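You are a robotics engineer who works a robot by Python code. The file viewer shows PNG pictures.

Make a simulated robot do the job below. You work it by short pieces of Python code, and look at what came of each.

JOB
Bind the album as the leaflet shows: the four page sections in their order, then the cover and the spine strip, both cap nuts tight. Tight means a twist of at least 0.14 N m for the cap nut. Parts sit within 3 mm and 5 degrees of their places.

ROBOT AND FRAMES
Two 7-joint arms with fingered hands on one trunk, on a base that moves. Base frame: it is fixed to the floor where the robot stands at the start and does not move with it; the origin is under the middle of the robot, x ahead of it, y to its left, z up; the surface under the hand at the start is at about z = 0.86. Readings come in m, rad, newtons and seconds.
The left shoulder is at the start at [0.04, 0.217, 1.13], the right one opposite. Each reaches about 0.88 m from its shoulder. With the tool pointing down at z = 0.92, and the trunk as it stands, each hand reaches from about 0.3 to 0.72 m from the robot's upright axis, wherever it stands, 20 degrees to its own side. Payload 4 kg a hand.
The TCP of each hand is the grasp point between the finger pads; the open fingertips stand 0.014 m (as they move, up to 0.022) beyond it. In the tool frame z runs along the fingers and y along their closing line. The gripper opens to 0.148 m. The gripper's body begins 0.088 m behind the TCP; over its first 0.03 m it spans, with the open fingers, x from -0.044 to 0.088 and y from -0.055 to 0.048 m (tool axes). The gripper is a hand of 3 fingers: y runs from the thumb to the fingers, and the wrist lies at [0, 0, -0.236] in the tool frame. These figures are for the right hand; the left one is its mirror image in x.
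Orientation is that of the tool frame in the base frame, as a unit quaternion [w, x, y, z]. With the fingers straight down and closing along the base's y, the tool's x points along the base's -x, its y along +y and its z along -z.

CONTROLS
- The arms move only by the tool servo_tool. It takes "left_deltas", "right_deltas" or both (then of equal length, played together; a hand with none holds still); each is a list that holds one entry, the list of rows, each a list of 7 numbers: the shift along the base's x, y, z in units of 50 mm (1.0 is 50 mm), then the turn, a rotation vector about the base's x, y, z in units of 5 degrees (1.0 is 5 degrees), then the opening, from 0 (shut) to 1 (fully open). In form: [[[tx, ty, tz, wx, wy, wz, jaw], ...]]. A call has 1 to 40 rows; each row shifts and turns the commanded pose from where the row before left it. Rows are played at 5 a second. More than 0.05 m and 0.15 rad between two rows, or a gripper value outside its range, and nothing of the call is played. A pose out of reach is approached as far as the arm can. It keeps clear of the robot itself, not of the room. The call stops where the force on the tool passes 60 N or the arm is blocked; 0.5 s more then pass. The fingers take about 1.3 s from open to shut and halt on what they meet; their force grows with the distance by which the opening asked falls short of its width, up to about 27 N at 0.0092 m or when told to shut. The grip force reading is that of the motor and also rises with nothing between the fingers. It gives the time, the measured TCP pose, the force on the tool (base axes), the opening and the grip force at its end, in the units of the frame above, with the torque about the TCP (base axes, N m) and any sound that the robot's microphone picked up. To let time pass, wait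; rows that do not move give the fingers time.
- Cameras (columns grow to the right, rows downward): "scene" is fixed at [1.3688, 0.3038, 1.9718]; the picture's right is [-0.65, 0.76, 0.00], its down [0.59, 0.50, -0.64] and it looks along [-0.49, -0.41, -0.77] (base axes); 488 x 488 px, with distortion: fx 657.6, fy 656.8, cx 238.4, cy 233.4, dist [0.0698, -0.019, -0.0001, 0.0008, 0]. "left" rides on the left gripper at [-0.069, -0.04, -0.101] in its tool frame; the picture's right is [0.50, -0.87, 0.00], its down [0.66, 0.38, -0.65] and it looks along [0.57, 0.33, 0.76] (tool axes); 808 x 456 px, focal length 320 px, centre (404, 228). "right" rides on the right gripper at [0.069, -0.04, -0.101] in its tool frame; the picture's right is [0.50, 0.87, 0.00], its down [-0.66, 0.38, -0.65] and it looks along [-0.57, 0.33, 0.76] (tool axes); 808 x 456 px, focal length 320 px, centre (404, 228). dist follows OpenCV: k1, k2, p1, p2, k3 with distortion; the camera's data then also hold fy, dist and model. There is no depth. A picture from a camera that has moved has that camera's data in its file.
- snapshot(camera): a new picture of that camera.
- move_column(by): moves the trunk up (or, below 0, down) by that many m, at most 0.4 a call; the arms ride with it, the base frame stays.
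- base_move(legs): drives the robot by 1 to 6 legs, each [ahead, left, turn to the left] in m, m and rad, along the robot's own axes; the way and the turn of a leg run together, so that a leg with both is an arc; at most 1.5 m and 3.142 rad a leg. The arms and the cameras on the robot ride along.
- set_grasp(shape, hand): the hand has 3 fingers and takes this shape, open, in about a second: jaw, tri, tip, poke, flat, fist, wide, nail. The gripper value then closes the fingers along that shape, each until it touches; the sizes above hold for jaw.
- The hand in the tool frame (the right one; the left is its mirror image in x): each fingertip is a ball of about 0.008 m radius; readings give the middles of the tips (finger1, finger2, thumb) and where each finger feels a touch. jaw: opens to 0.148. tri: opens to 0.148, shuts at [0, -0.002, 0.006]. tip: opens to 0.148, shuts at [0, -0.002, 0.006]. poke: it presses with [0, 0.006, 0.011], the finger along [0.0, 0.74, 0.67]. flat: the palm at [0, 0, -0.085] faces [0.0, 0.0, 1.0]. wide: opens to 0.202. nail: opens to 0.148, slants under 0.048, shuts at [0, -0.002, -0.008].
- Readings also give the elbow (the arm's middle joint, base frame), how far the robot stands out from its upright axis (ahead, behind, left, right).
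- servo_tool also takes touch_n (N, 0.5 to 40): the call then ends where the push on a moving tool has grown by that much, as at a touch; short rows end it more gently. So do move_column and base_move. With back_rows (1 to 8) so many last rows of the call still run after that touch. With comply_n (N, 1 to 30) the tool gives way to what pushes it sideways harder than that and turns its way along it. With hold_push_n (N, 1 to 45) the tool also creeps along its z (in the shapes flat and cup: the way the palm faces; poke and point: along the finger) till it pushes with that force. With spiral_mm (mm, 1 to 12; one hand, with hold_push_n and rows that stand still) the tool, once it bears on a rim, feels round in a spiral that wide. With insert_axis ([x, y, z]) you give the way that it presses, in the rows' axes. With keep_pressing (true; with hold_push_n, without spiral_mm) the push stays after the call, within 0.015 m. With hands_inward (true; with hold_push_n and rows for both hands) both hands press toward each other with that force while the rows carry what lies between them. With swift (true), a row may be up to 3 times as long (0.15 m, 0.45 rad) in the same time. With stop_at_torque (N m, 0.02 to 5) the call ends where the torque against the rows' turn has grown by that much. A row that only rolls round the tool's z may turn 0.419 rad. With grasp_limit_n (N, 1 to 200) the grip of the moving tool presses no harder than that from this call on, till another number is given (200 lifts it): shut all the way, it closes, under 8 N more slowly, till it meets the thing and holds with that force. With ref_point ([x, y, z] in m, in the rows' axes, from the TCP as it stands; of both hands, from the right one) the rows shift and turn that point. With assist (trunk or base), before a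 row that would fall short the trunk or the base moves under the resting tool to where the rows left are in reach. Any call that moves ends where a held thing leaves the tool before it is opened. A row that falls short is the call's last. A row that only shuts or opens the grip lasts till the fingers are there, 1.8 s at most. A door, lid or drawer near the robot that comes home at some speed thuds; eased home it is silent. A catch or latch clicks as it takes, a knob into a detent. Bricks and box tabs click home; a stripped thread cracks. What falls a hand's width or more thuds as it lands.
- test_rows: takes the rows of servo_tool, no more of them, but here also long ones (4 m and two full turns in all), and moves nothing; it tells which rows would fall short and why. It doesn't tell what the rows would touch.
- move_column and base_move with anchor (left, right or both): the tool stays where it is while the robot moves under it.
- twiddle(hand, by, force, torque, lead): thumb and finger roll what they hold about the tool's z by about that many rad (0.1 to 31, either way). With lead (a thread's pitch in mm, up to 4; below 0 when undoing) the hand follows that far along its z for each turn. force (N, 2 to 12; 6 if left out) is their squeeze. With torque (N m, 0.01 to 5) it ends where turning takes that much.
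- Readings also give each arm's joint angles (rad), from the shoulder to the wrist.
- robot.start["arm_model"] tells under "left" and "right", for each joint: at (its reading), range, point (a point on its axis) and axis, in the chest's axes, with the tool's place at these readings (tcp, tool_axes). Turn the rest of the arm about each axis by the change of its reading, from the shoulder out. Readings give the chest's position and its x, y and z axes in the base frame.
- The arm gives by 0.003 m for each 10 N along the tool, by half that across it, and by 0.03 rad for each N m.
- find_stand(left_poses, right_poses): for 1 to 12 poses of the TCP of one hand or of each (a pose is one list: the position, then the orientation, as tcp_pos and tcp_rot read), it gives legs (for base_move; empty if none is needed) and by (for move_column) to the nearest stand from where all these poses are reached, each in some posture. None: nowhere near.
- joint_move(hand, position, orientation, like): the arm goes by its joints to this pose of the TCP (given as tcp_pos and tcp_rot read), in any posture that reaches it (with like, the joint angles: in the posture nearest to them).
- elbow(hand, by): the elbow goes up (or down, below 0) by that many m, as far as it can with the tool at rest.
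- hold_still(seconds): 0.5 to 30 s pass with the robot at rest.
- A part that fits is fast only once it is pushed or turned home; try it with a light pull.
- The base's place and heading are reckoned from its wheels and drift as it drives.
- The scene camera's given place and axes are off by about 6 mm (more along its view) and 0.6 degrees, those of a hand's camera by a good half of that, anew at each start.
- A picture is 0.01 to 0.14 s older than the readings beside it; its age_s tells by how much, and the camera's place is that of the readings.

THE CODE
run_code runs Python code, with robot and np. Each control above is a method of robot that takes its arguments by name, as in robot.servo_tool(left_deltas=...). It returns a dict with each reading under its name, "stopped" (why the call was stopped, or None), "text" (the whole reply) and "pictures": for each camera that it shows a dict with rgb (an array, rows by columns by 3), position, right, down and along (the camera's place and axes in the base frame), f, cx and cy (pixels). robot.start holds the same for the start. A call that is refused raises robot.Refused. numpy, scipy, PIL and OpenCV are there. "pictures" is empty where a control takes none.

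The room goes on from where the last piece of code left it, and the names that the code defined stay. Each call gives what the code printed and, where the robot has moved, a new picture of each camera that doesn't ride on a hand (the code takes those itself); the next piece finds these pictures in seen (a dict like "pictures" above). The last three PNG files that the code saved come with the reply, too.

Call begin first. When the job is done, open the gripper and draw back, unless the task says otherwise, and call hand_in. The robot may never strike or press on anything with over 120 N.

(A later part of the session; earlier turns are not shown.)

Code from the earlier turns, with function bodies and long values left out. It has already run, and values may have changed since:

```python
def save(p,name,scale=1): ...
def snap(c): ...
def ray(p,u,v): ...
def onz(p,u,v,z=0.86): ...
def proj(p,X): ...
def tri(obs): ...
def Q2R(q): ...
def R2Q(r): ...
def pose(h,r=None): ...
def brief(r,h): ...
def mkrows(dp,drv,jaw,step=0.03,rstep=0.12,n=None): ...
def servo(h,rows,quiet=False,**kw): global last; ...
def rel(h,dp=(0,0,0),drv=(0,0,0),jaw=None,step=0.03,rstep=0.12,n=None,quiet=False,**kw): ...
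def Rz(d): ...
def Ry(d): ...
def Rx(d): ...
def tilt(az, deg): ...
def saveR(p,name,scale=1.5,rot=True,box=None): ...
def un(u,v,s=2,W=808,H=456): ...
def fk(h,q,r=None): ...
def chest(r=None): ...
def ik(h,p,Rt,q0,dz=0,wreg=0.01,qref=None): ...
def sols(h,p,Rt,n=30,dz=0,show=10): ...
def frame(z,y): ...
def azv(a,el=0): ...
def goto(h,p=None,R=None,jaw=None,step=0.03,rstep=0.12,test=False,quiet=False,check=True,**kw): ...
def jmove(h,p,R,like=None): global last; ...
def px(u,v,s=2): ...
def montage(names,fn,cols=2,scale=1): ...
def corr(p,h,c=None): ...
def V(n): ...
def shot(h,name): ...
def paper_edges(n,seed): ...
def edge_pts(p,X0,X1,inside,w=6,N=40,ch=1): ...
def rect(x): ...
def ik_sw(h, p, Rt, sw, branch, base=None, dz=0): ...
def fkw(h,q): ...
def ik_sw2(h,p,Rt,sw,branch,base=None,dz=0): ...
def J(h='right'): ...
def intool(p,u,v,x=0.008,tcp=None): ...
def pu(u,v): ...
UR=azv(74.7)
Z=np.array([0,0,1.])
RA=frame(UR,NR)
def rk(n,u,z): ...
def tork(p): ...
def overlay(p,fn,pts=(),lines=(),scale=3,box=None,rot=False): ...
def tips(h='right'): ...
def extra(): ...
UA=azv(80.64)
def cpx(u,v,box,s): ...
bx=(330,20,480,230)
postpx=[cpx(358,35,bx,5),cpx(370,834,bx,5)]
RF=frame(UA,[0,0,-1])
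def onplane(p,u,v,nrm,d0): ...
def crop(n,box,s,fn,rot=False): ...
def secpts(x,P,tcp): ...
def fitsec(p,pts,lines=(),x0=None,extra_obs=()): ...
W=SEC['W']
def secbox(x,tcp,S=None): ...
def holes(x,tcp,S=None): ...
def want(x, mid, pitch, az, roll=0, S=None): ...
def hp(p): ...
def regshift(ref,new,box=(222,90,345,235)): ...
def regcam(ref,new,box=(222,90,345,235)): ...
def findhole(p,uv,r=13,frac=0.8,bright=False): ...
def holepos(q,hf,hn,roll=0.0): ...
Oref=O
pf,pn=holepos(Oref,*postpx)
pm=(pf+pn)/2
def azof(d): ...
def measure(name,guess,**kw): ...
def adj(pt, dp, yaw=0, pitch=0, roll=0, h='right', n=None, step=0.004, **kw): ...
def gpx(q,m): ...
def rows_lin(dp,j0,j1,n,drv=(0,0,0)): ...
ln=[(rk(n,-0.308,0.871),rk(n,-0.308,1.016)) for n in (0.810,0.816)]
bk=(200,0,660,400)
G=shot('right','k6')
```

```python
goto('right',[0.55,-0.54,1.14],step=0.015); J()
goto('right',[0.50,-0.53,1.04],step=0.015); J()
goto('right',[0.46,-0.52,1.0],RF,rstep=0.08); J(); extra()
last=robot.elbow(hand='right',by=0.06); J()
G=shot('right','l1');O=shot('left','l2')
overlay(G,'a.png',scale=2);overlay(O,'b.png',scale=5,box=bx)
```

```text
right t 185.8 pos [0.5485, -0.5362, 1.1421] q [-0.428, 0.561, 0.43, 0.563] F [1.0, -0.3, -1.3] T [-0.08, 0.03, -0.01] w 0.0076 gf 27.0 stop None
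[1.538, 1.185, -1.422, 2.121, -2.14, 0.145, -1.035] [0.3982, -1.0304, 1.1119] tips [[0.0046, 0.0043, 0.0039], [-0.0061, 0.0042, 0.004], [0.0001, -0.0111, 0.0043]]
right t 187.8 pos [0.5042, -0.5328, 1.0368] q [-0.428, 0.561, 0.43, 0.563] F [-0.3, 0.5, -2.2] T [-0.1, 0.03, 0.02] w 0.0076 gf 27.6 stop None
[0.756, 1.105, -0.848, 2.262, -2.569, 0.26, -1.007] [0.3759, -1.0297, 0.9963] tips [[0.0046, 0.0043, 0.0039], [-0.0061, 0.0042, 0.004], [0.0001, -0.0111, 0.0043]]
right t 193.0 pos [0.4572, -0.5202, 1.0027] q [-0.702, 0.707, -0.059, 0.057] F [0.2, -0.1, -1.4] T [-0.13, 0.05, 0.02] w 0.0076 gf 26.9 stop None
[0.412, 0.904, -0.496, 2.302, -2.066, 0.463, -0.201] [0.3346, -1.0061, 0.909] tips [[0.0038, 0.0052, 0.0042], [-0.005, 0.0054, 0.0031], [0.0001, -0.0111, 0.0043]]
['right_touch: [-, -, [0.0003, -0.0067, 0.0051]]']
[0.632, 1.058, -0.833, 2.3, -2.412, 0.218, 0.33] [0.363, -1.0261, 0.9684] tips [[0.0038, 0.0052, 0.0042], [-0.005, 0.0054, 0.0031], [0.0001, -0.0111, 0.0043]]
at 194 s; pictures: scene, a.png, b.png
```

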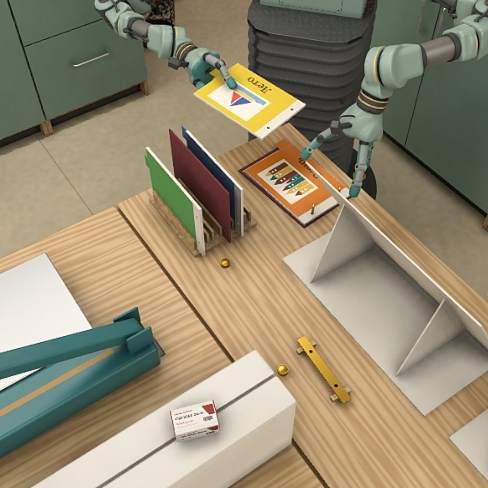

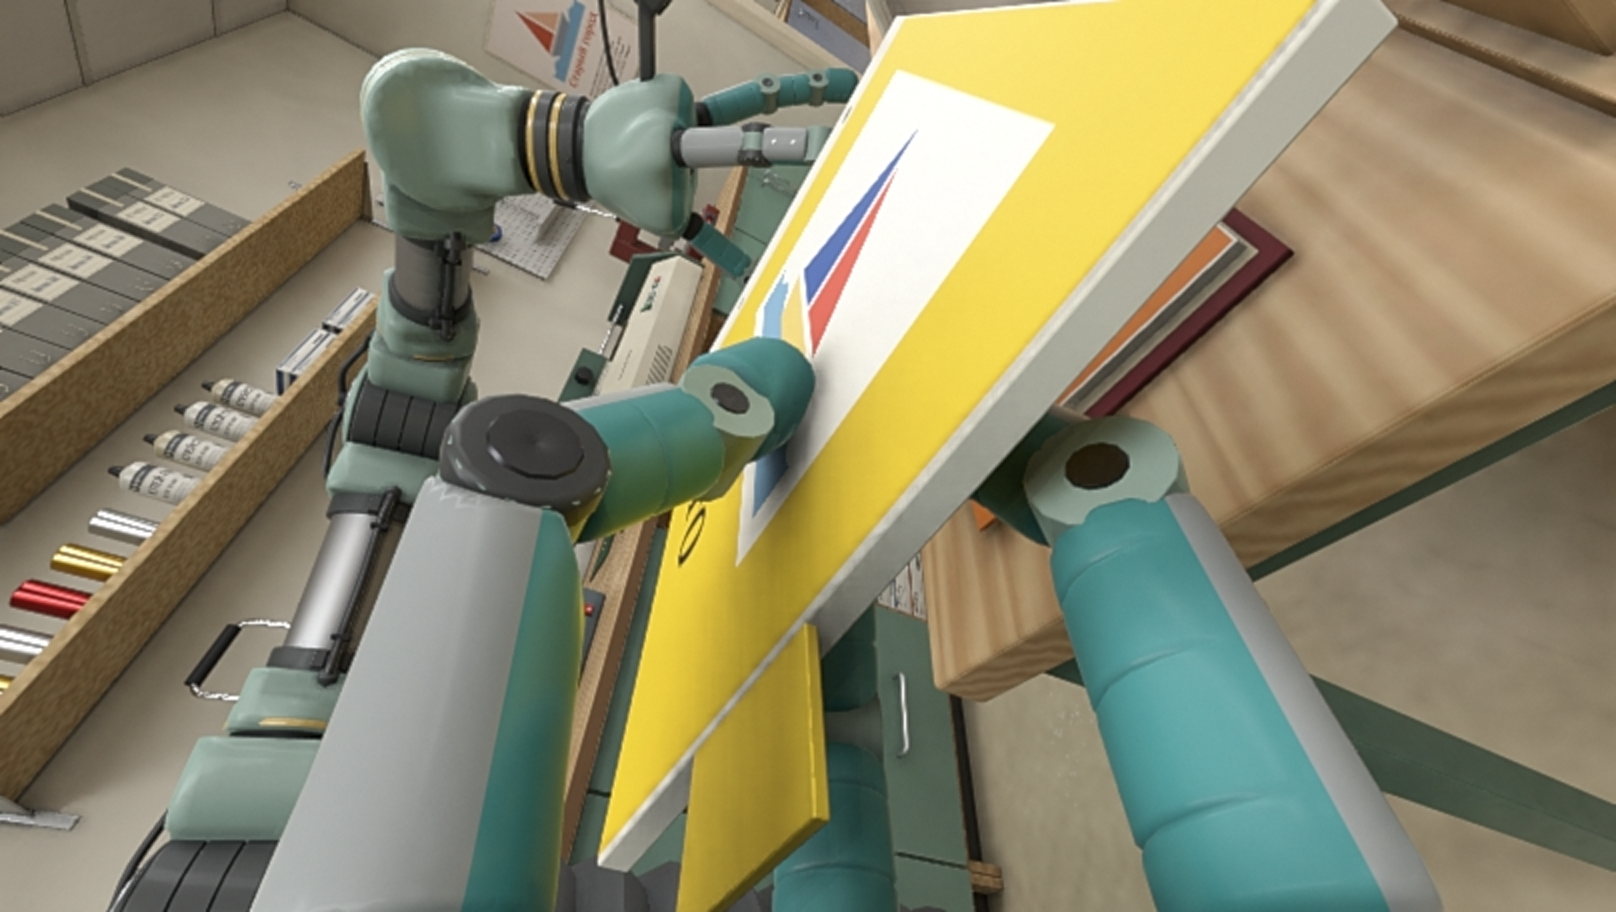

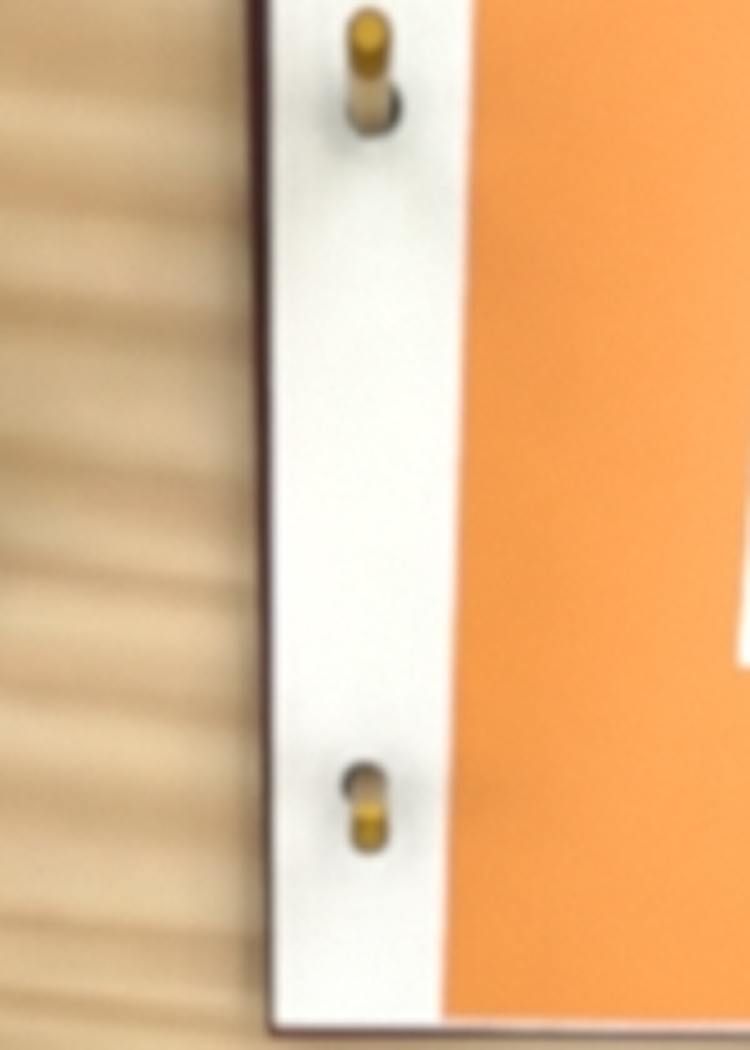

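```python
last=robot.elbow(hand='right',by=-0.07); J()
G=V('l1')
def fit_std(G,spine_top,fore_bot,p_ft,p_fb,p_st,fe1,fe2,te,se):
    return fitsec(G,[([0.21,W,0],px(*spine_top)),([0,-W,0],px(*fore_bot)),([0.0285,0.058,0],px(*p_ft)),([0.0285,-0.0233,0],px(*p_fb)),([0.152,0.058,0],px(*p_st))],
  [(([0,-W,0],[0,W,0]),px(*fe1)),(([0,-W,0],[0,W,0]),px(*fe2)),(([0.21,W,0],[0,W,0]),px(*te)),(([0.21,W,0],[0.21,-W,0]),px(*se))])
xs=fit_std(G,(896,17),(598,860),(1055,125),(737,566),(897,70),(1325,0),(1000,392),(1125,0),(760,265))
def setref(name,a,b):
    global Oref,pf,pn,pm,postpx
    Oref=V(name); postpx=[cpx(*a,bx,5),cpx(*b,bx,5)]
    pf,pn=holepos(Oref,*postpx); pm=(pf+pn)/2; print('posts',pf,pn,azof(pf-pn)+90)
setref('l2',(369,33),(369,832))
AZ=azof(pf-pn)+90
tp,tR=want(xs,pm+Z*0.018-UA*0.004,4,AZ)
goto('right',tp-UA*0.10+Z*0.012,tR,step=0.015,rstep=0.06); J()
goto('right',tp,tR,step=0.012,touch_n=3); J(); extra()
O1=shot('left','l3'); overlay(O1,'a.png',list(holes(xs,pose('right'))),scale=2)
```

```text
[0.391, 0.878, -0.456, 2.299, -2.049, 0.503, -0.25] [0.3333, -0.9986, 0.9026] tips [[0.0038, 0.0052, 0.0042], [-0.005, 0.0054, 0.0031], [0.0001, -0.0111, 0.0043]]
fit [ 0.0078 -0.0073 -0.0471] [-1.8295 -6.9103  1.1753] res [ 0.1  0.3  0.4  0.3  0.6  0.7  0.4  0.6  0.2 -0.4 -0.6  1.9  0.3 -0.7]
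posts [ 0.5462 -0.2069  0.901 ] [ 0.4675 -0.1925  0.901 ] 79.65485725934768
right t 197.5 pos [0.4601, -0.4498, 0.9359] q [-0.685, 0.714, -0.096, 0.111] F [-0.5, 0.3, -1.2] T [-0.04, 0.0, -0.04] w 0.0076 gf 27.0 stop None
[0.337, 0.55, -0.51, 2.232, -2.604, 0.693, -0.161] [0.3055, -0.9116, 0.8175] tips [[0.0038, 0.0052, 0.0042], [-0.0056, 0.0046, 0.0045], [0.0001, -0.0111, 0.0043]]
right t 202.7 pos [0.4802, -0.3538, 0.9229] q [-0.687, 0.711, -0.1, 0.114] F [-0.1, -0.6, -1.0] T [-0.09, 0.04, -0.03] w 0.0076 gf 27.0 stop None
[0.463, 0.302, -0.607, 1.981, -2.705, 0.689, -0.22] [0.3156, -0.8108, 0.8055] tips [[0.0038, 0.0052, 0.0042], [-0.0056, 0.0046, 0.0045], [0.0001, -0.0111, 0.0043]]
['right_touch: [-, -, [0.0003, -0.0065, 0.0045]]']
at 203 s; pictures: scene, a.png
```

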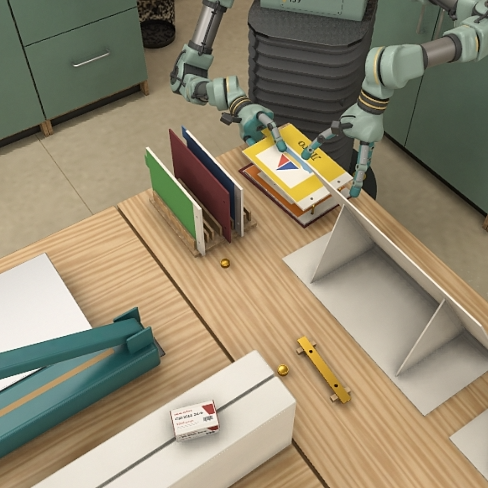

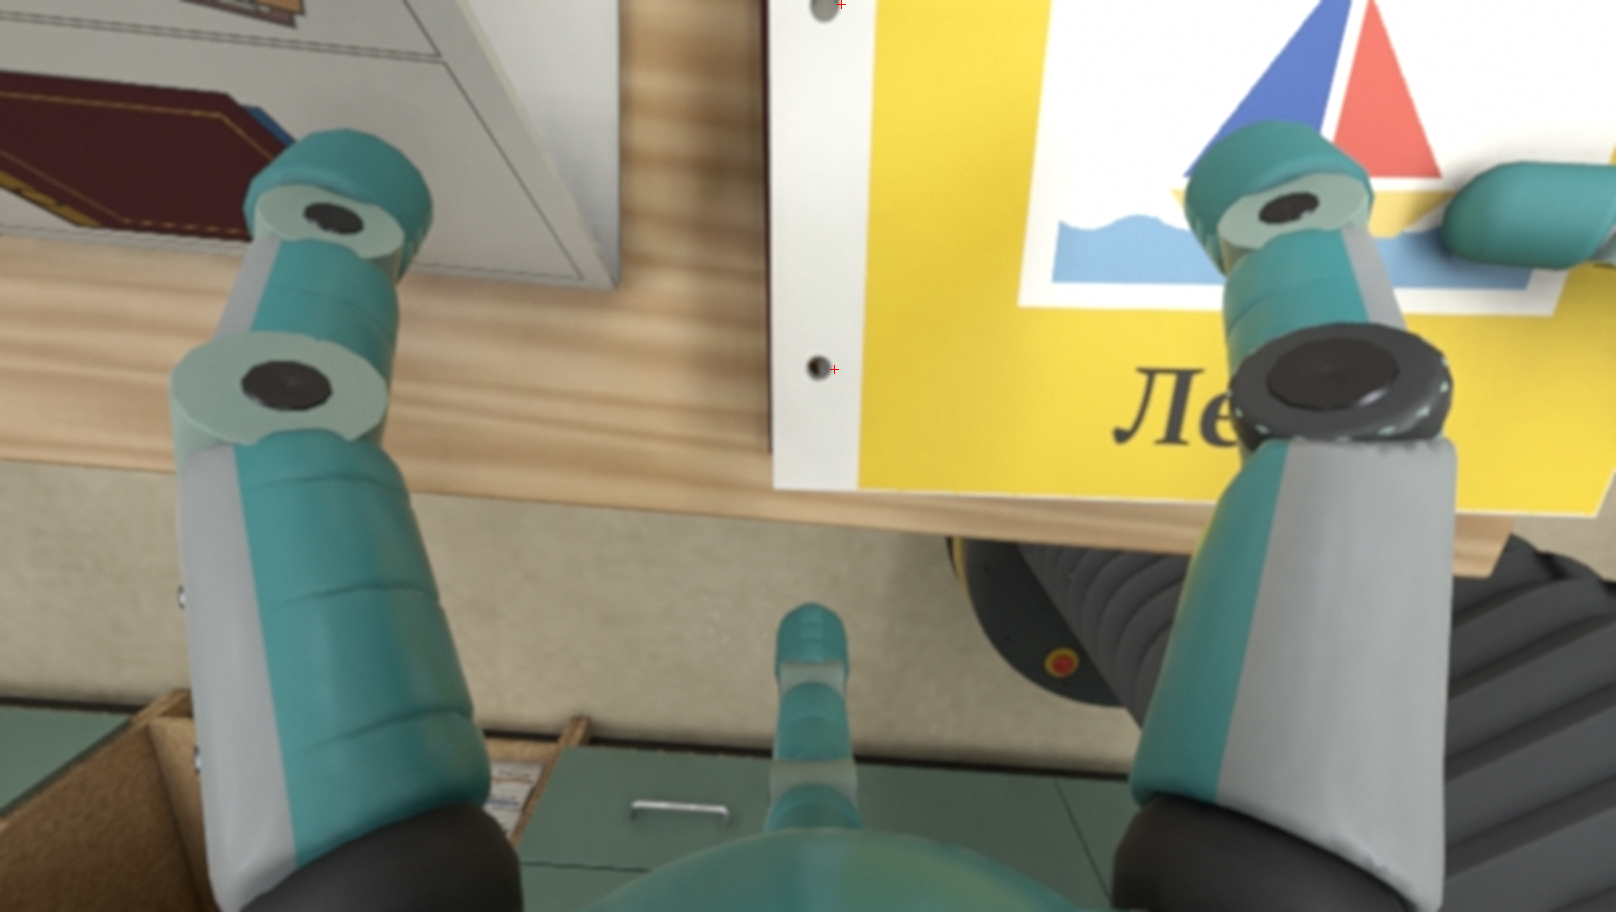

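```python
last=robot.elbow(hand='right',by=0.025); J()
q,m,da,hpx=measure('l4',[px(825,8),px(819,368)])
tgt=pm+Z*0.012
adj(m,tgt-m,yaw=-da,touch_n=2)
q,m,da,hpx=measure('l5',gpx(Oref,tgt))
tgt=pm+Z*0.008
adj(m,tgt-m,yaw=-da,pitch=0.7,touch_n=2)
q,m,da,hpx=measure('l6',gpx(Oref,tgt))
overlay(q,'a.png',[pf,pn],scale=5,box=(340,0,470,230))
```

```text
[0.539, 0.394, -0.747, 1.979, -2.826, 0.595, 0.049] [0.3389, -0.8308, 0.8267] tips [[0.0038, 0.0052, 0.0042], [-0.0056, 0.0046, 0.0045], [0.0001, -0.0111, 0.0043]]
reg [ 0.8218 -0.4827] cc 0.97
holes px [411.6   3.9] [408.5 182.8] dia 12.9 13.2 err n,u,z mm [ 4.47 -2.63 15.69] yaw -0.71
right t 204.3 pos [0.477, -0.3505, 0.9198] q [-0.686, 0.713, -0.096, 0.11] F [-0.3, -0.5, -0.8] T [-0.08, 0.02, -0.01] w 0.0076 gf 27.3 stop None
reg [ 0.7993 -0.8539] cc 0.97
holes px [405.3  13.7] [404.5 188.3] dia 16.2 12.6 err n,u,z mm [ 0.96 -0.13 14.05] yaw -0.21
right t 205.1 pos [0.476, -0.3476, 0.915] q [-0.683, 0.716, -0.091, 0.109] F [-0.2, -1.0, -0.9] T [-0.08, 0.01, 0.0] w 0.0076 gf 26.7 stop None
reg [ 1.0212 -0.8154] cc 0.97
holes px [400.7  24.9] [402.2 191.9] dia 15.5 12.2 err n,u,z mm [-2.06  1.76  8.68] yaw 0.46
at 205 s; pictures: scene, a.png
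```

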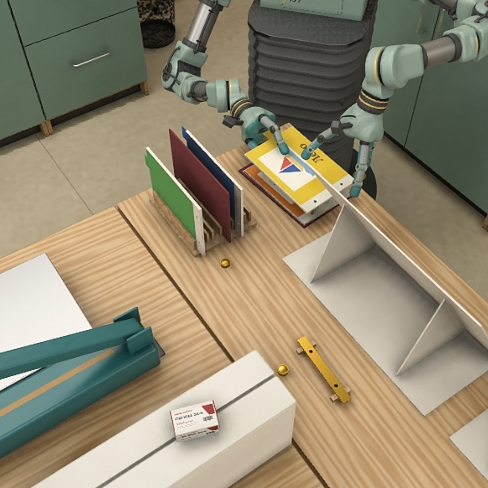

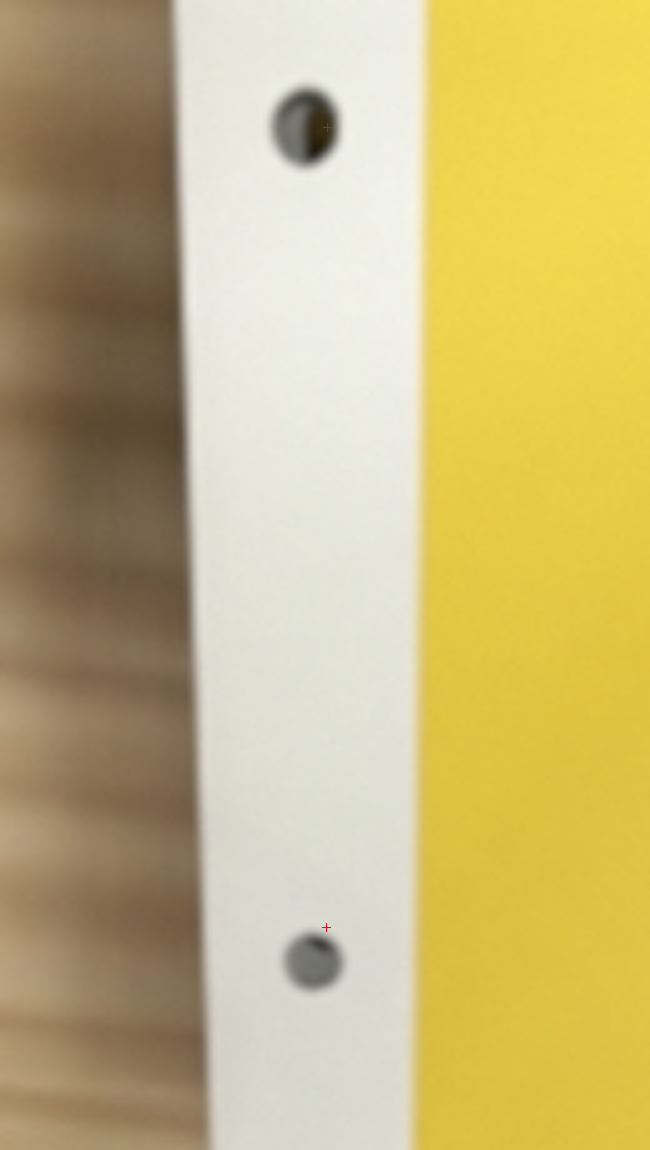

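```python
J()
rel('right',Z*0.003,n=2)
last=robot.elbow(hand='right',by=-0.045); J()
q,m,da,hpx=measure('l7',gpx(Oref,m+Z*0.003))
for k in range(3):
    tgt=pm+Z*(0.010 if k==0 else 0.008)
    adj(m,tgt-m,yaw=-da,n=4)
    q,m,da,hpx=measure('l8',gpx(Oref,tgt))
    if k>0 and np.linalg.norm((m-pm)[:2])<0.0005 and abs(da)<0.35: break
overlay(q,'a.png',[pf,pn],scale=5,box=(340,0,470,230)); J()
```

```text
[0.513, 0.36, -0.71, 1.958, -2.74, 0.613, -0.087] [0.3314, -0.8214, 0.8189] tips [[0.0038, 0.0052, 0.0042], [-0.0056, 0.0046, 0.0045], [0.0001, -0.0111, 0.0043]]
right t 205.9 pos [0.4764, -0.348, 0.9193] q [-0.684, 0.715, -0.091, 0.109] F [-0.1, 0.5, -2.1] T [-0.07, 0.0, 0.0] w 0.0076 gf 26.8 stop None
[0.342, 0.059, -0.34, 1.97, -2.621, 0.96, -0.709] [0.2525, -0.748, 0.7764] tips [[0.0038, 0.0052, 0.0042], [-0.0056, 0.0046, 0.0045], [0.0001, -0.0111, 0.0043]]
reg [ 1.5101 -1.0971] cc 0.96
holes px [401.1  22.1] [401.4 191.1] dia 15.8 12.3 err n,u,z mm [-1.47  2.23 10.21] yaw -0.04
right t 208.4 pos [0.4772, -0.3495, 0.9164] q [-0.683, 0.716, -0.095, 0.108] F [-0.3, 0.4, -0.7] T [-0.08, 0.02, -0.01] w 0.0076 gf 26.5 stop None
reg [ 1.264  -1.0008] cc 0.96
holes px [404.9  17.7] [404.6 187.4] dia 15.8 12.4 err n,u,z mm [0.47 0.25 9.57] yaw -0.05
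right t 209.6 pos [0.4772, -0.3513, 0.9152] q [-0.683, 0.716, -0.095, 0.108] F [-0.2, -0.1, -0.3] T [-0.1, 0.01, 0.05] w 0.0076 gf 26.6 stop None
reg [ 1.2609 -0.9135] cc 0.97
holes px [407.2  17.6] [406.4 186.5] dia 15.7 12.3 err n,u,z mm [ 0.81 -0.78  8.59] yaw -0.09
right t 210.4 pos [0.4754, -0.3512, 0.9169] q [-0.682, 0.717, -0.095, 0.108] F [0.0, -1.1, -0.7] T [-0.08, 0.02, 0.0] w 0.0076 gf 27.1 stop None
reg [ 1.1921 -1.0176] cc 0.96
holes px [407.6  21.2] [406.9 188.9] dia 15.6 12.2 err n,u,z mm [-0.65 -1.05  8.31] yaw -0.05
[0.337, 0.068, -0.339, 1.972, -2.608, 0.955, -0.709] [0.2526, -0.7529, 0.7763] tips [[0.0038, 0.0052, 0.0042], [-0.0056, 0.0046, 0.0045], [0.0001, -0.0111, 0.0043]]
at 210 s; pictures: scene, a.png
```

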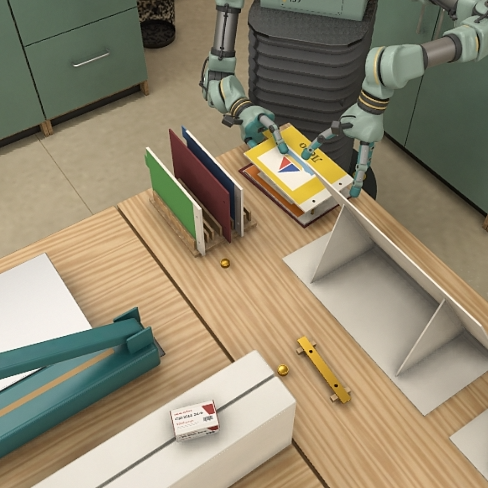

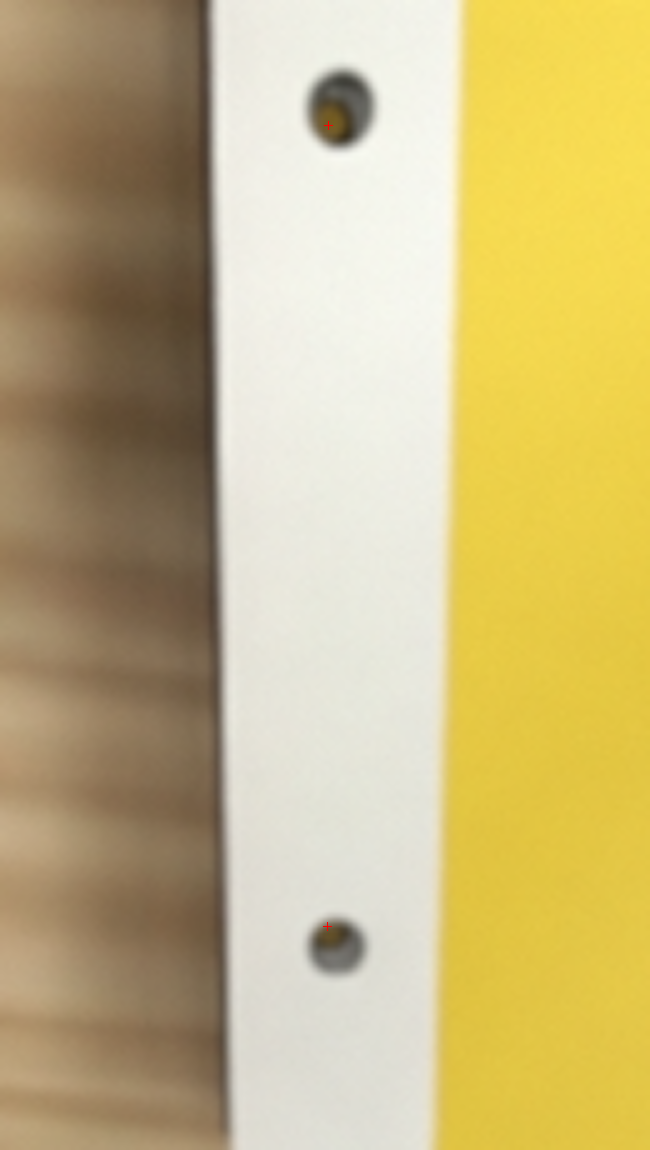

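```python
tgt=pm+Z*0.0055
adj(m,tgt-m,pitch=0.6,n=4,touch_n=2)
q,m,da,hpx=measure('l9',gpx(Oref,tgt))
overlay(q,'a.png',[pf,pn],scale=5,box=(340,0,470,230))
tgt=pm+Z*(-0.002)
adj(m,tgt-m,pitch=1.2,n=8,touch_n=2); extra()
q,m,da,hpx=measure('l10',gpx(Oref,tgt))
G=shot('right','l11')
overlay(q,'b.png',[pf,pn],scale=5,box=(340,0,470,230));overlay(G,'c.png',scale=1.5,lines=secbox(xs,pose('right')))
```

```text
right t 211.6 pos [0.4756, -0.349, 0.9148] q [-0.679, 0.72, -0.092, 0.11] F [0.0, 0.3, -1.2] T [-0.07, 0.06, -0.01] w 0.0075 gf 27.5 stop None
reg [ 1.1386 -0.9728] cc 0.97
holes px [404.3  23.1] [404.4 188.9] dia 15.5 12.2 err n,u,z mm [-0.96  0.39  6.71] yaw 0.06
right t 213.8 pos [0.4765, -0.3475, 0.9086] q [-0.672, 0.727, -0.093, 0.108] F [-0.1, -0.5, -1.4] T [-0.11, 0.03, 0.0] w 0.0075 gf 27.4 stop None
['right_touch: [-, -, [-0.0012, -0.0072, 0.0051]]']
reg [ 1.4457 -0.8958] cc 0.97
holes px [404.7  27.5] [404.7 185.2] dia 15.7 12.8 err n,u,z mm [-0.58  0.38 -2.41] yaw 0.07
at 214 s; pictures: scene, a.png, b.png, c.png
```

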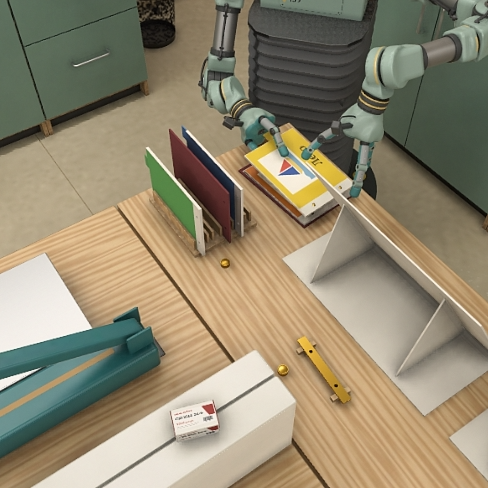

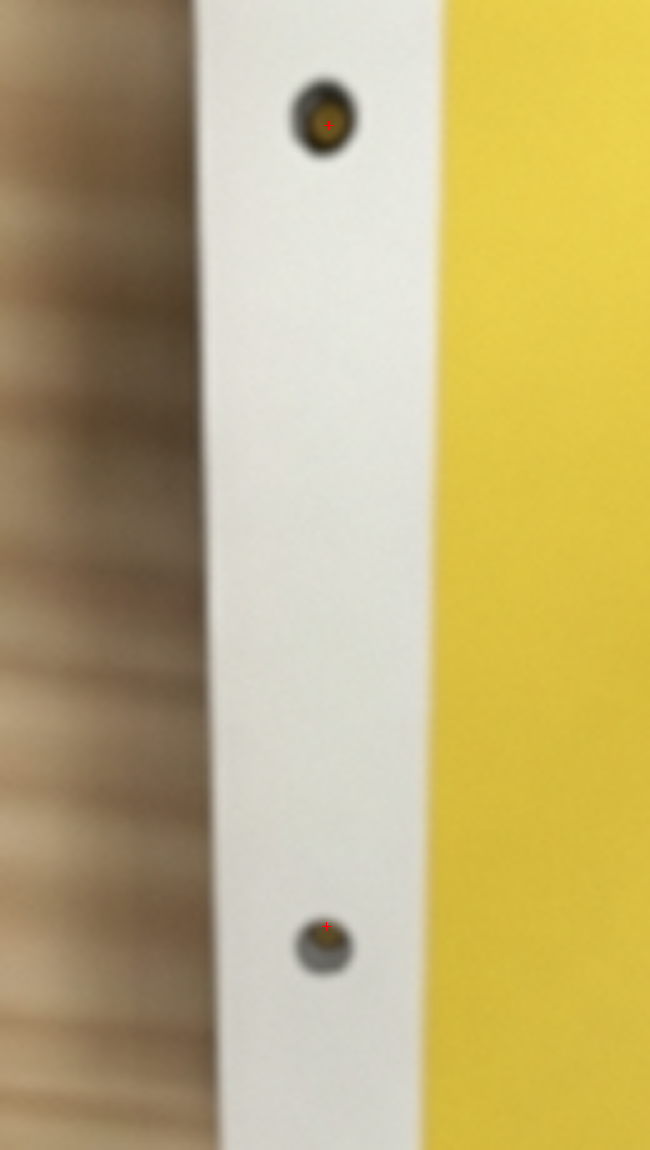

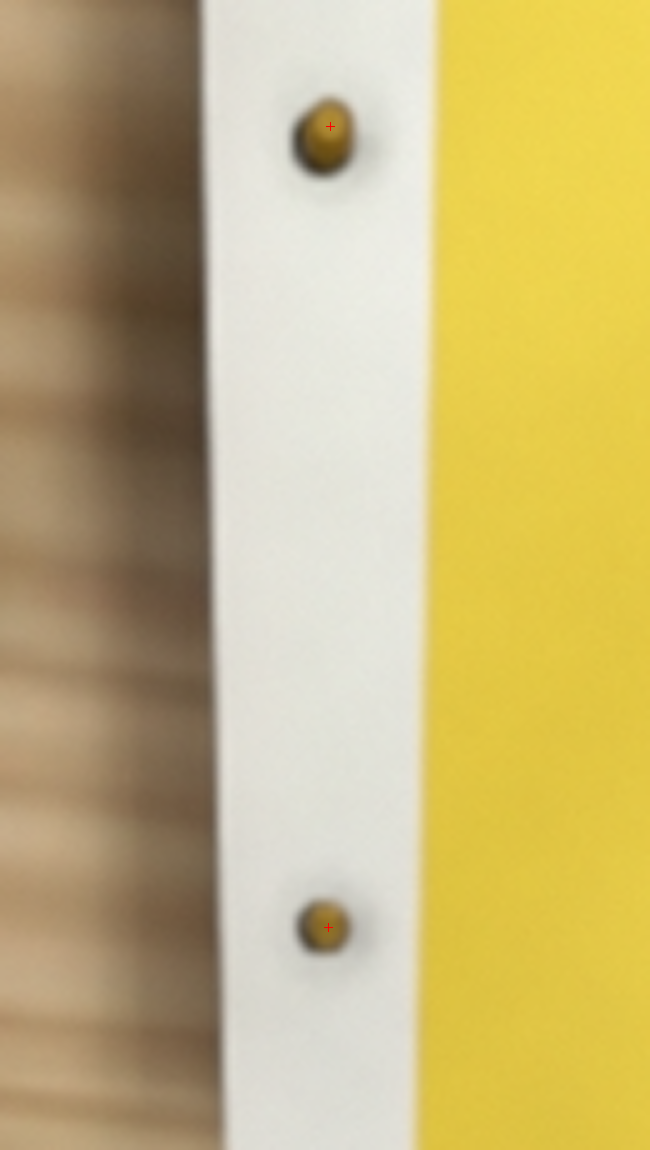

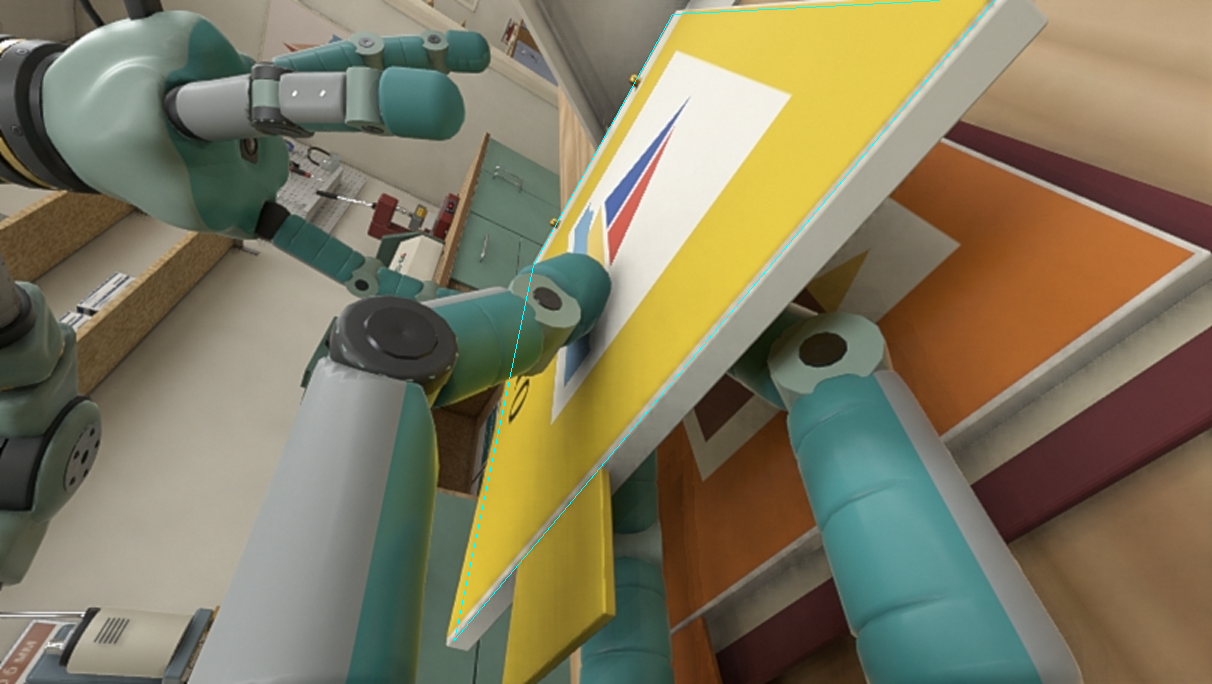

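```python
def release(tag,dz=0.0):
    rel('right',jaw=0.14,n=1); rel('right',n=2); extra()
    shot('right',tag+'a')
    servo('right',rows_lin(-UA*0.02,0.14,0.24,5),touch_n=4); extra()
    shot('right',tag+'b')
    servo('right',rows_lin(-UA*0.045+Z*dz,0.24,0.32,9),touch_n=4); extra()
    servo('right',rows_lin(-UA*0.04,0.32,0.32,5),touch_n=4); extra()
    shot('right',tag+'c'); shot('left',tag+'d'); montage([tag+k for k in 'abcd'],'a.png')
adj(m,Z*(-0.006),pitch=1.5,n=6,touch_n=3); extra()
release('m',-0.003)
```

```text
right t 215.5 pos [0.478, -0.3498, 0.906] q [-0.662, 0.735, -0.094, 0.108] F [-0.7, -0.4, -1.4] T [-0.05, 0.02, 0.04] w 0.0075 gf 27.7 stop None
['right_touch: [-, -, [0.0003, -0.0064, 0.0052]]']
right t 217.1 pos [0.4784, -0.3496, 0.9058] q [-0.661, 0.737, -0.094, 0.107] F [0.0, -0.4, -2.0] T [-0.01, -0.01, 0.01] w 0.0245 gf 0.0 stop None
right t 217.9 pos [0.4783, -0.3494, 0.9058] q [-0.661, 0.737, -0.094, 0.107] F [0.1, 0.2, -0.5] T [-0.04, 0.02, -0.01] w 0.0216 gf 0.0 stop None
['left_mean force: [0.2, -0.09, -0.15]', 'right_mean force: [0.06, -0.14, -1.13]', 'right_touch: [[0.0149, 0.0018, 0.0071], [-0.0159, 0.0022, 0.0073], -]']
right t 219.5 pos [0.4747, -0.3676, 0.905] q [-0.662, 0.736, -0.094, 0.107] F [0.3, 0.3, -1.3] T [0.01, 0.02, 0.0] w 0.0387 gf 0.1 stop None
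['right_touch: [[0.0253, 0.0071, 0.0056], [-0.0231, 0.0058, 0.0059], -]']
right t 221.9 pos [0.4682, -0.4124, 0.9044] q [-0.662, 0.736, -0.094, 0.107] F [-0.2, -1.0, -0.4] T [-0.01, -0.02, -0.01] w 0.0476 gf 0.1 stop None
['right_touch: [-, [-0.0294, 0.0123, 0.0152], -]']
right t 224.5 pos [0.4615, -0.4521, 0.9034] q [-0.662, 0.736, -0.094, 0.107] F [0.8, 0.1, -0.6] T [0.0, -0.02, 0.02] w 0.0478 gf 0.2 stop None
[]
at 225 s; pictures: scene, a.png
```

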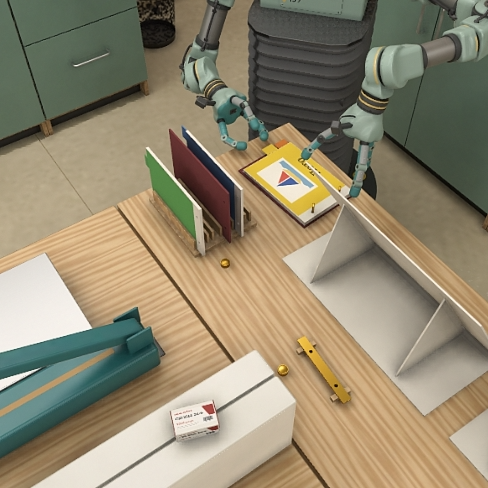

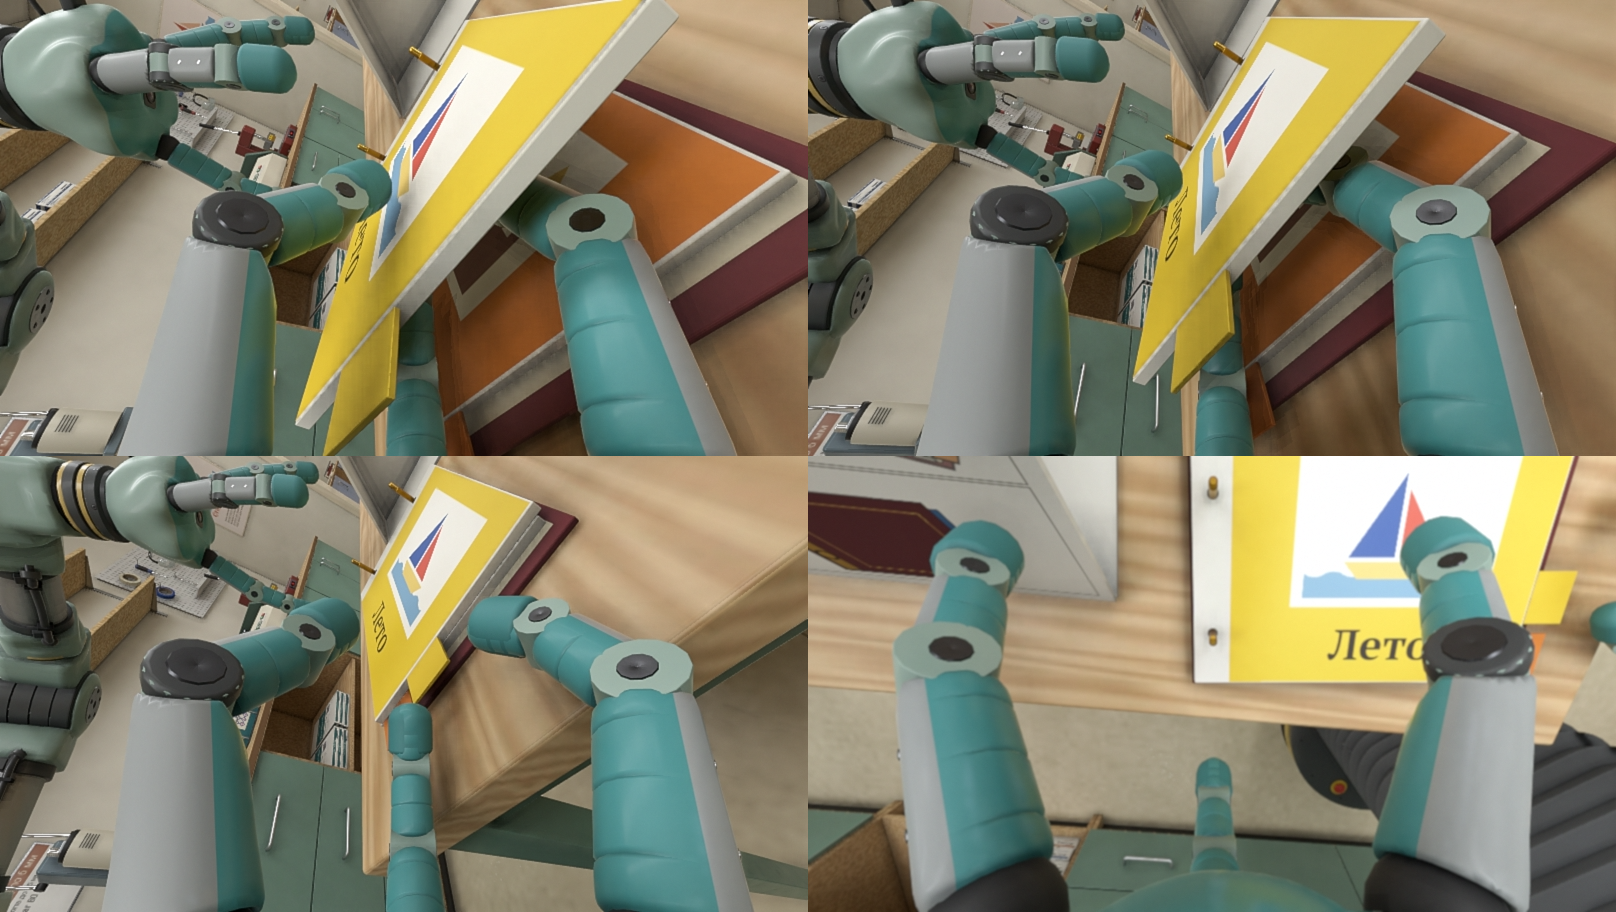

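```python
goto('right',[0.47,-0.54,0.99],step=0.02); J()
goto('right',rk(0.76,-0.43,0.98),RA,jaw=0.14); J()
goto('right',rk(0.846,-0.365,0.943),RA); J()
goto('right',rk(0.846,-0.29,0.943),RA,test=True)
G=shot('right','n1')
ln=[(rk(n,-0.304,0.871),rk(n,-0.304,1.016)) for n in (0.840,0.846)]
overlay(G,'a.png',tips(),ln,scale=3,box=bk)
```

```text
right t 226.4 pos [0.47, -0.5406, 0.9903] q [-0.662, 0.736, -0.094, 0.106] F [0.6, 0.5, 0.1] T [-0.03, -0.06, 0.04] w 0.0478 gf 0.0 stop None
[0.258, 0.49, 0.01, 2.379, -2.332, 1.229, -0.557] [0.2838, -0.9096, 0.8073] tips [[0.0274, 0.0164, 0.0054], [-0.0275, 0.0144, 0.005], [0.0, -0.0327, 0.0056]]
right t 229.5 pos [0.6185, -0.6142, 0.9816] q [-0.427, 0.56, 0.431, 0.564] F [0.1, 1.3, -0.4] T [-0.04, -0.02, -0.01] w 0.0191 gf 0.1 stop None
[0.38, 0.733, -0.024, 1.763, -1.539, 0.976, -2.712] [0.3331, -0.9693, 0.8683] tips [[0.0157, 0.0084, 0.0063], [-0.015, 0.0087, 0.0055], [-0.0003, -0.0179, 0.0058]]
Traceback (most recent call last):
  File "code61", line 4, in <module>
    goto('right',rk(0.846,-0.365,0.943),RA); J()
    ~~~~^^^^^^^^^^^^^^^^^^^^^^^^^^^^^^^^^^^
  File "code12", line 11, in goto
    raise RuntimeError(t['text'])
RuntimeError: right hand would fall short: row 4 (row 4: joint 7 at its end (1 is at the shoulder); short by 0.024 m and 0.0 rad; another posture of the arm reaches the last pose; with assist the robot looks for a place from which the rows are in reach)
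right fingertips at the last pose, as now bent (base frame): [[0.73, -0.571, 0.958], [0.73, -0.571, 0.927], [0.704, -0.564, 0.942]]
at 229 s; pictures: scene
```

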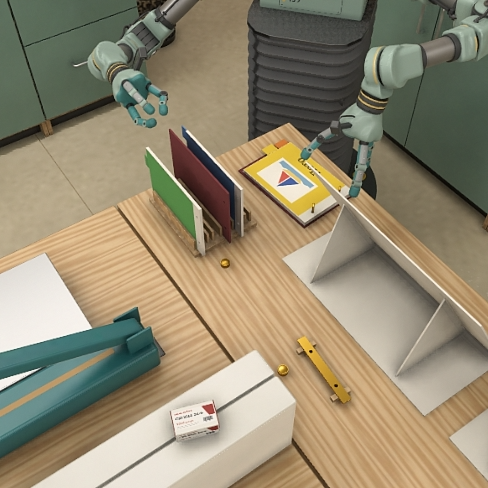

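```python
goto('right',[0.60,-0.67,1.03],RA); J()
qt,el=ik_sw2('right',[0.62,-0.65,1.02],RA,105,-1); print(qt,el)
q0=np.array(last['right_joint angles'])
for t in np.linspace(0,1,7):
    p,Rr,o=fkw('right',q0+(qt-q0)*t); print(round(t,2),p,Rr.apply([0,0,1]),o[3])
```

```text
right t 231.4 pos [0.5992, -0.6708, 1.0293] q [-0.431, 0.565, 0.427, 0.56] F [0.0, -1.1, -0.2] T [-0.01, -0.01, -0.02] w 0.0191 gf 0.0 stop None
[0.304, 0.852, 0.14, 1.857, -1.484, 1.045, -2.623] [0.3178, -1.0112, 0.8922] tips [[0.0157, 0.0084, 0.0063], [-0.015, 0.0087, 0.0055], [-0.0003, -0.0179, 0.0058]]
[ 1.6546  1.3033 -1.9797  1.7558 -2.3946 -0.6047 -0.5458] [ 0.369  -1.0625  1.1103]
0.0 [ 0.5953 -0.6719  1.0341] [ 0.2665  0.9638 -0.0008] [ 0.3187 -1.0119  0.8943]
0.17 [ 0.6362 -0.6201  1.0352] [ 0.3713  0.9258 -0.071 ] [ 0.3586 -1.0051  0.9331]
0.33 [ 0.6644 -0.5917  1.0435] [ 0.4632  0.8834 -0.0707] [ 0.3848 -1.0048  0.976 ]
0.5 [ 0.6779 -0.5834  1.0547] [ 0.5061  0.8622 -0.019 ] [ 0.3975 -1.0112  1.0188]
0.67 [ 0.6751 -0.5914  1.0597] [0.4812 0.8759 0.0367] [ 0.3978 -1.024   1.0576]
0.83 [ 0.6557 -0.6139  1.0496] [0.3945 0.9176 0.0494] [ 0.3875 -1.0417  1.0889]
1.0 [ 0.62 -0.65  1.02] [0.2639 0.9646 0.    ] [ 0.369  -1.0625  1.1103]
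at 231 s; pictures: scene
```

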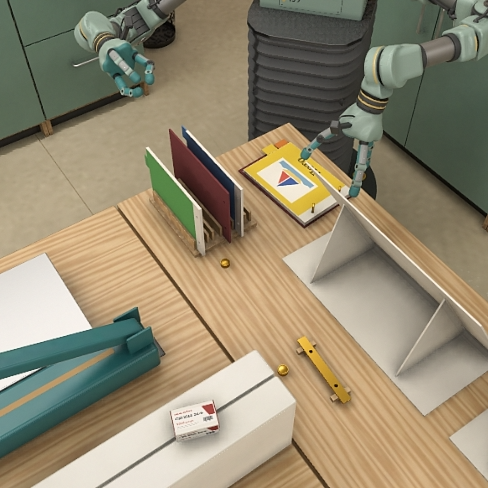

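```python
goto('right',[0.60,-0.70,1.08],RA)
qt,el=ik_sw2('right',[0.62,-0.67,1.07],RA,102,-1); print(qt,el)
jmove('right',[0.62,-0.67,1.07],RA,like=qt)
goto('right',rk(0.80,-0.42,0.98),RA,jaw=0.14); J()
goto('right',rk(0.846,-0.365,0.943),RA); J()
goto('right',rk(0.846,-0.29,0.943),RA,test=True)
G=shot('right','n1')
ln=[(rk(n,-0.304,0.871),rk(n,-0.304,1.016)) for n in (0.840,0.846)]
overlay(G,'a.png',tips(),ln,scale=3,box=bk)
```

```text
right t 232.3 pos [0.6004, -0.6992, 1.0792] q [-0.427, 0.562, 0.43, 0.563] F [-0.1, 0.0, 0.3] T [-0.01, 0.01, -0.01] w 0.0191 gf 0.0 stop None
[ 1.9148  1.3533 -2.1248  1.7717 -2.5423 -0.6048 -0.3154] [ 0.3528 -1.0769  1.1318]
right t 237.5 pos [0.6208, -0.6697, 1.0693] q [-0.43, 0.562, 0.429, 0.562] F [0.2, -0.2, 0.7] T [0.02, 0.0, -0.01] w 0.0191 gf 0.1 stop None
[1.777, 1.375, -1.962, 1.789, -2.621, -0.579, -0.276] [0.3461, -1.0823, 1.1268]
right t 238.8 pos [0.6577, -0.6172, 0.9826] q [-0.429, 0.562, 0.429, 0.562] F [-0.6, -0.2, -0.6] T [-0.04, -0.01, 0.02] w 0.0191 gf 0.1 stop None
[1.463, 1.162, -1.831, 1.585, -2.367, -0.646, -0.576] [0.4039, -1.0243, 1.0864] tips [[0.0157, 0.0084, 0.0063], [-0.015, 0.0087, 0.0055], [-0.0003, -0.0179, 0.0058]]
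right t 240.6 pos [0.7198, -0.5748, 0.9414] q [-0.429, 0.562, 0.428, 0.563] F [-0.9, 0.1, -0.2] T [-0.04, 0.02, 0.0] w 0.0191 gf 0.1 stop None
[1.377, 0.918, -1.819, 1.201, -2.332, -0.815, -0.478] [0.4449, -0.9485, 1.0553] tips [[0.0157, 0.0084, 0.0063], [-0.015, 0.0087, 0.0055], [-0.0003, -0.0179, 0.0058]]
every row is in reach
right fingertips at the last pose, as now bent (base frame): [[0.752, -0.499, 0.959], [0.752, -0.499, 0.928], [0.726, -0.492, 0.943]]
at 241 s; pictures: scene, a.png
```

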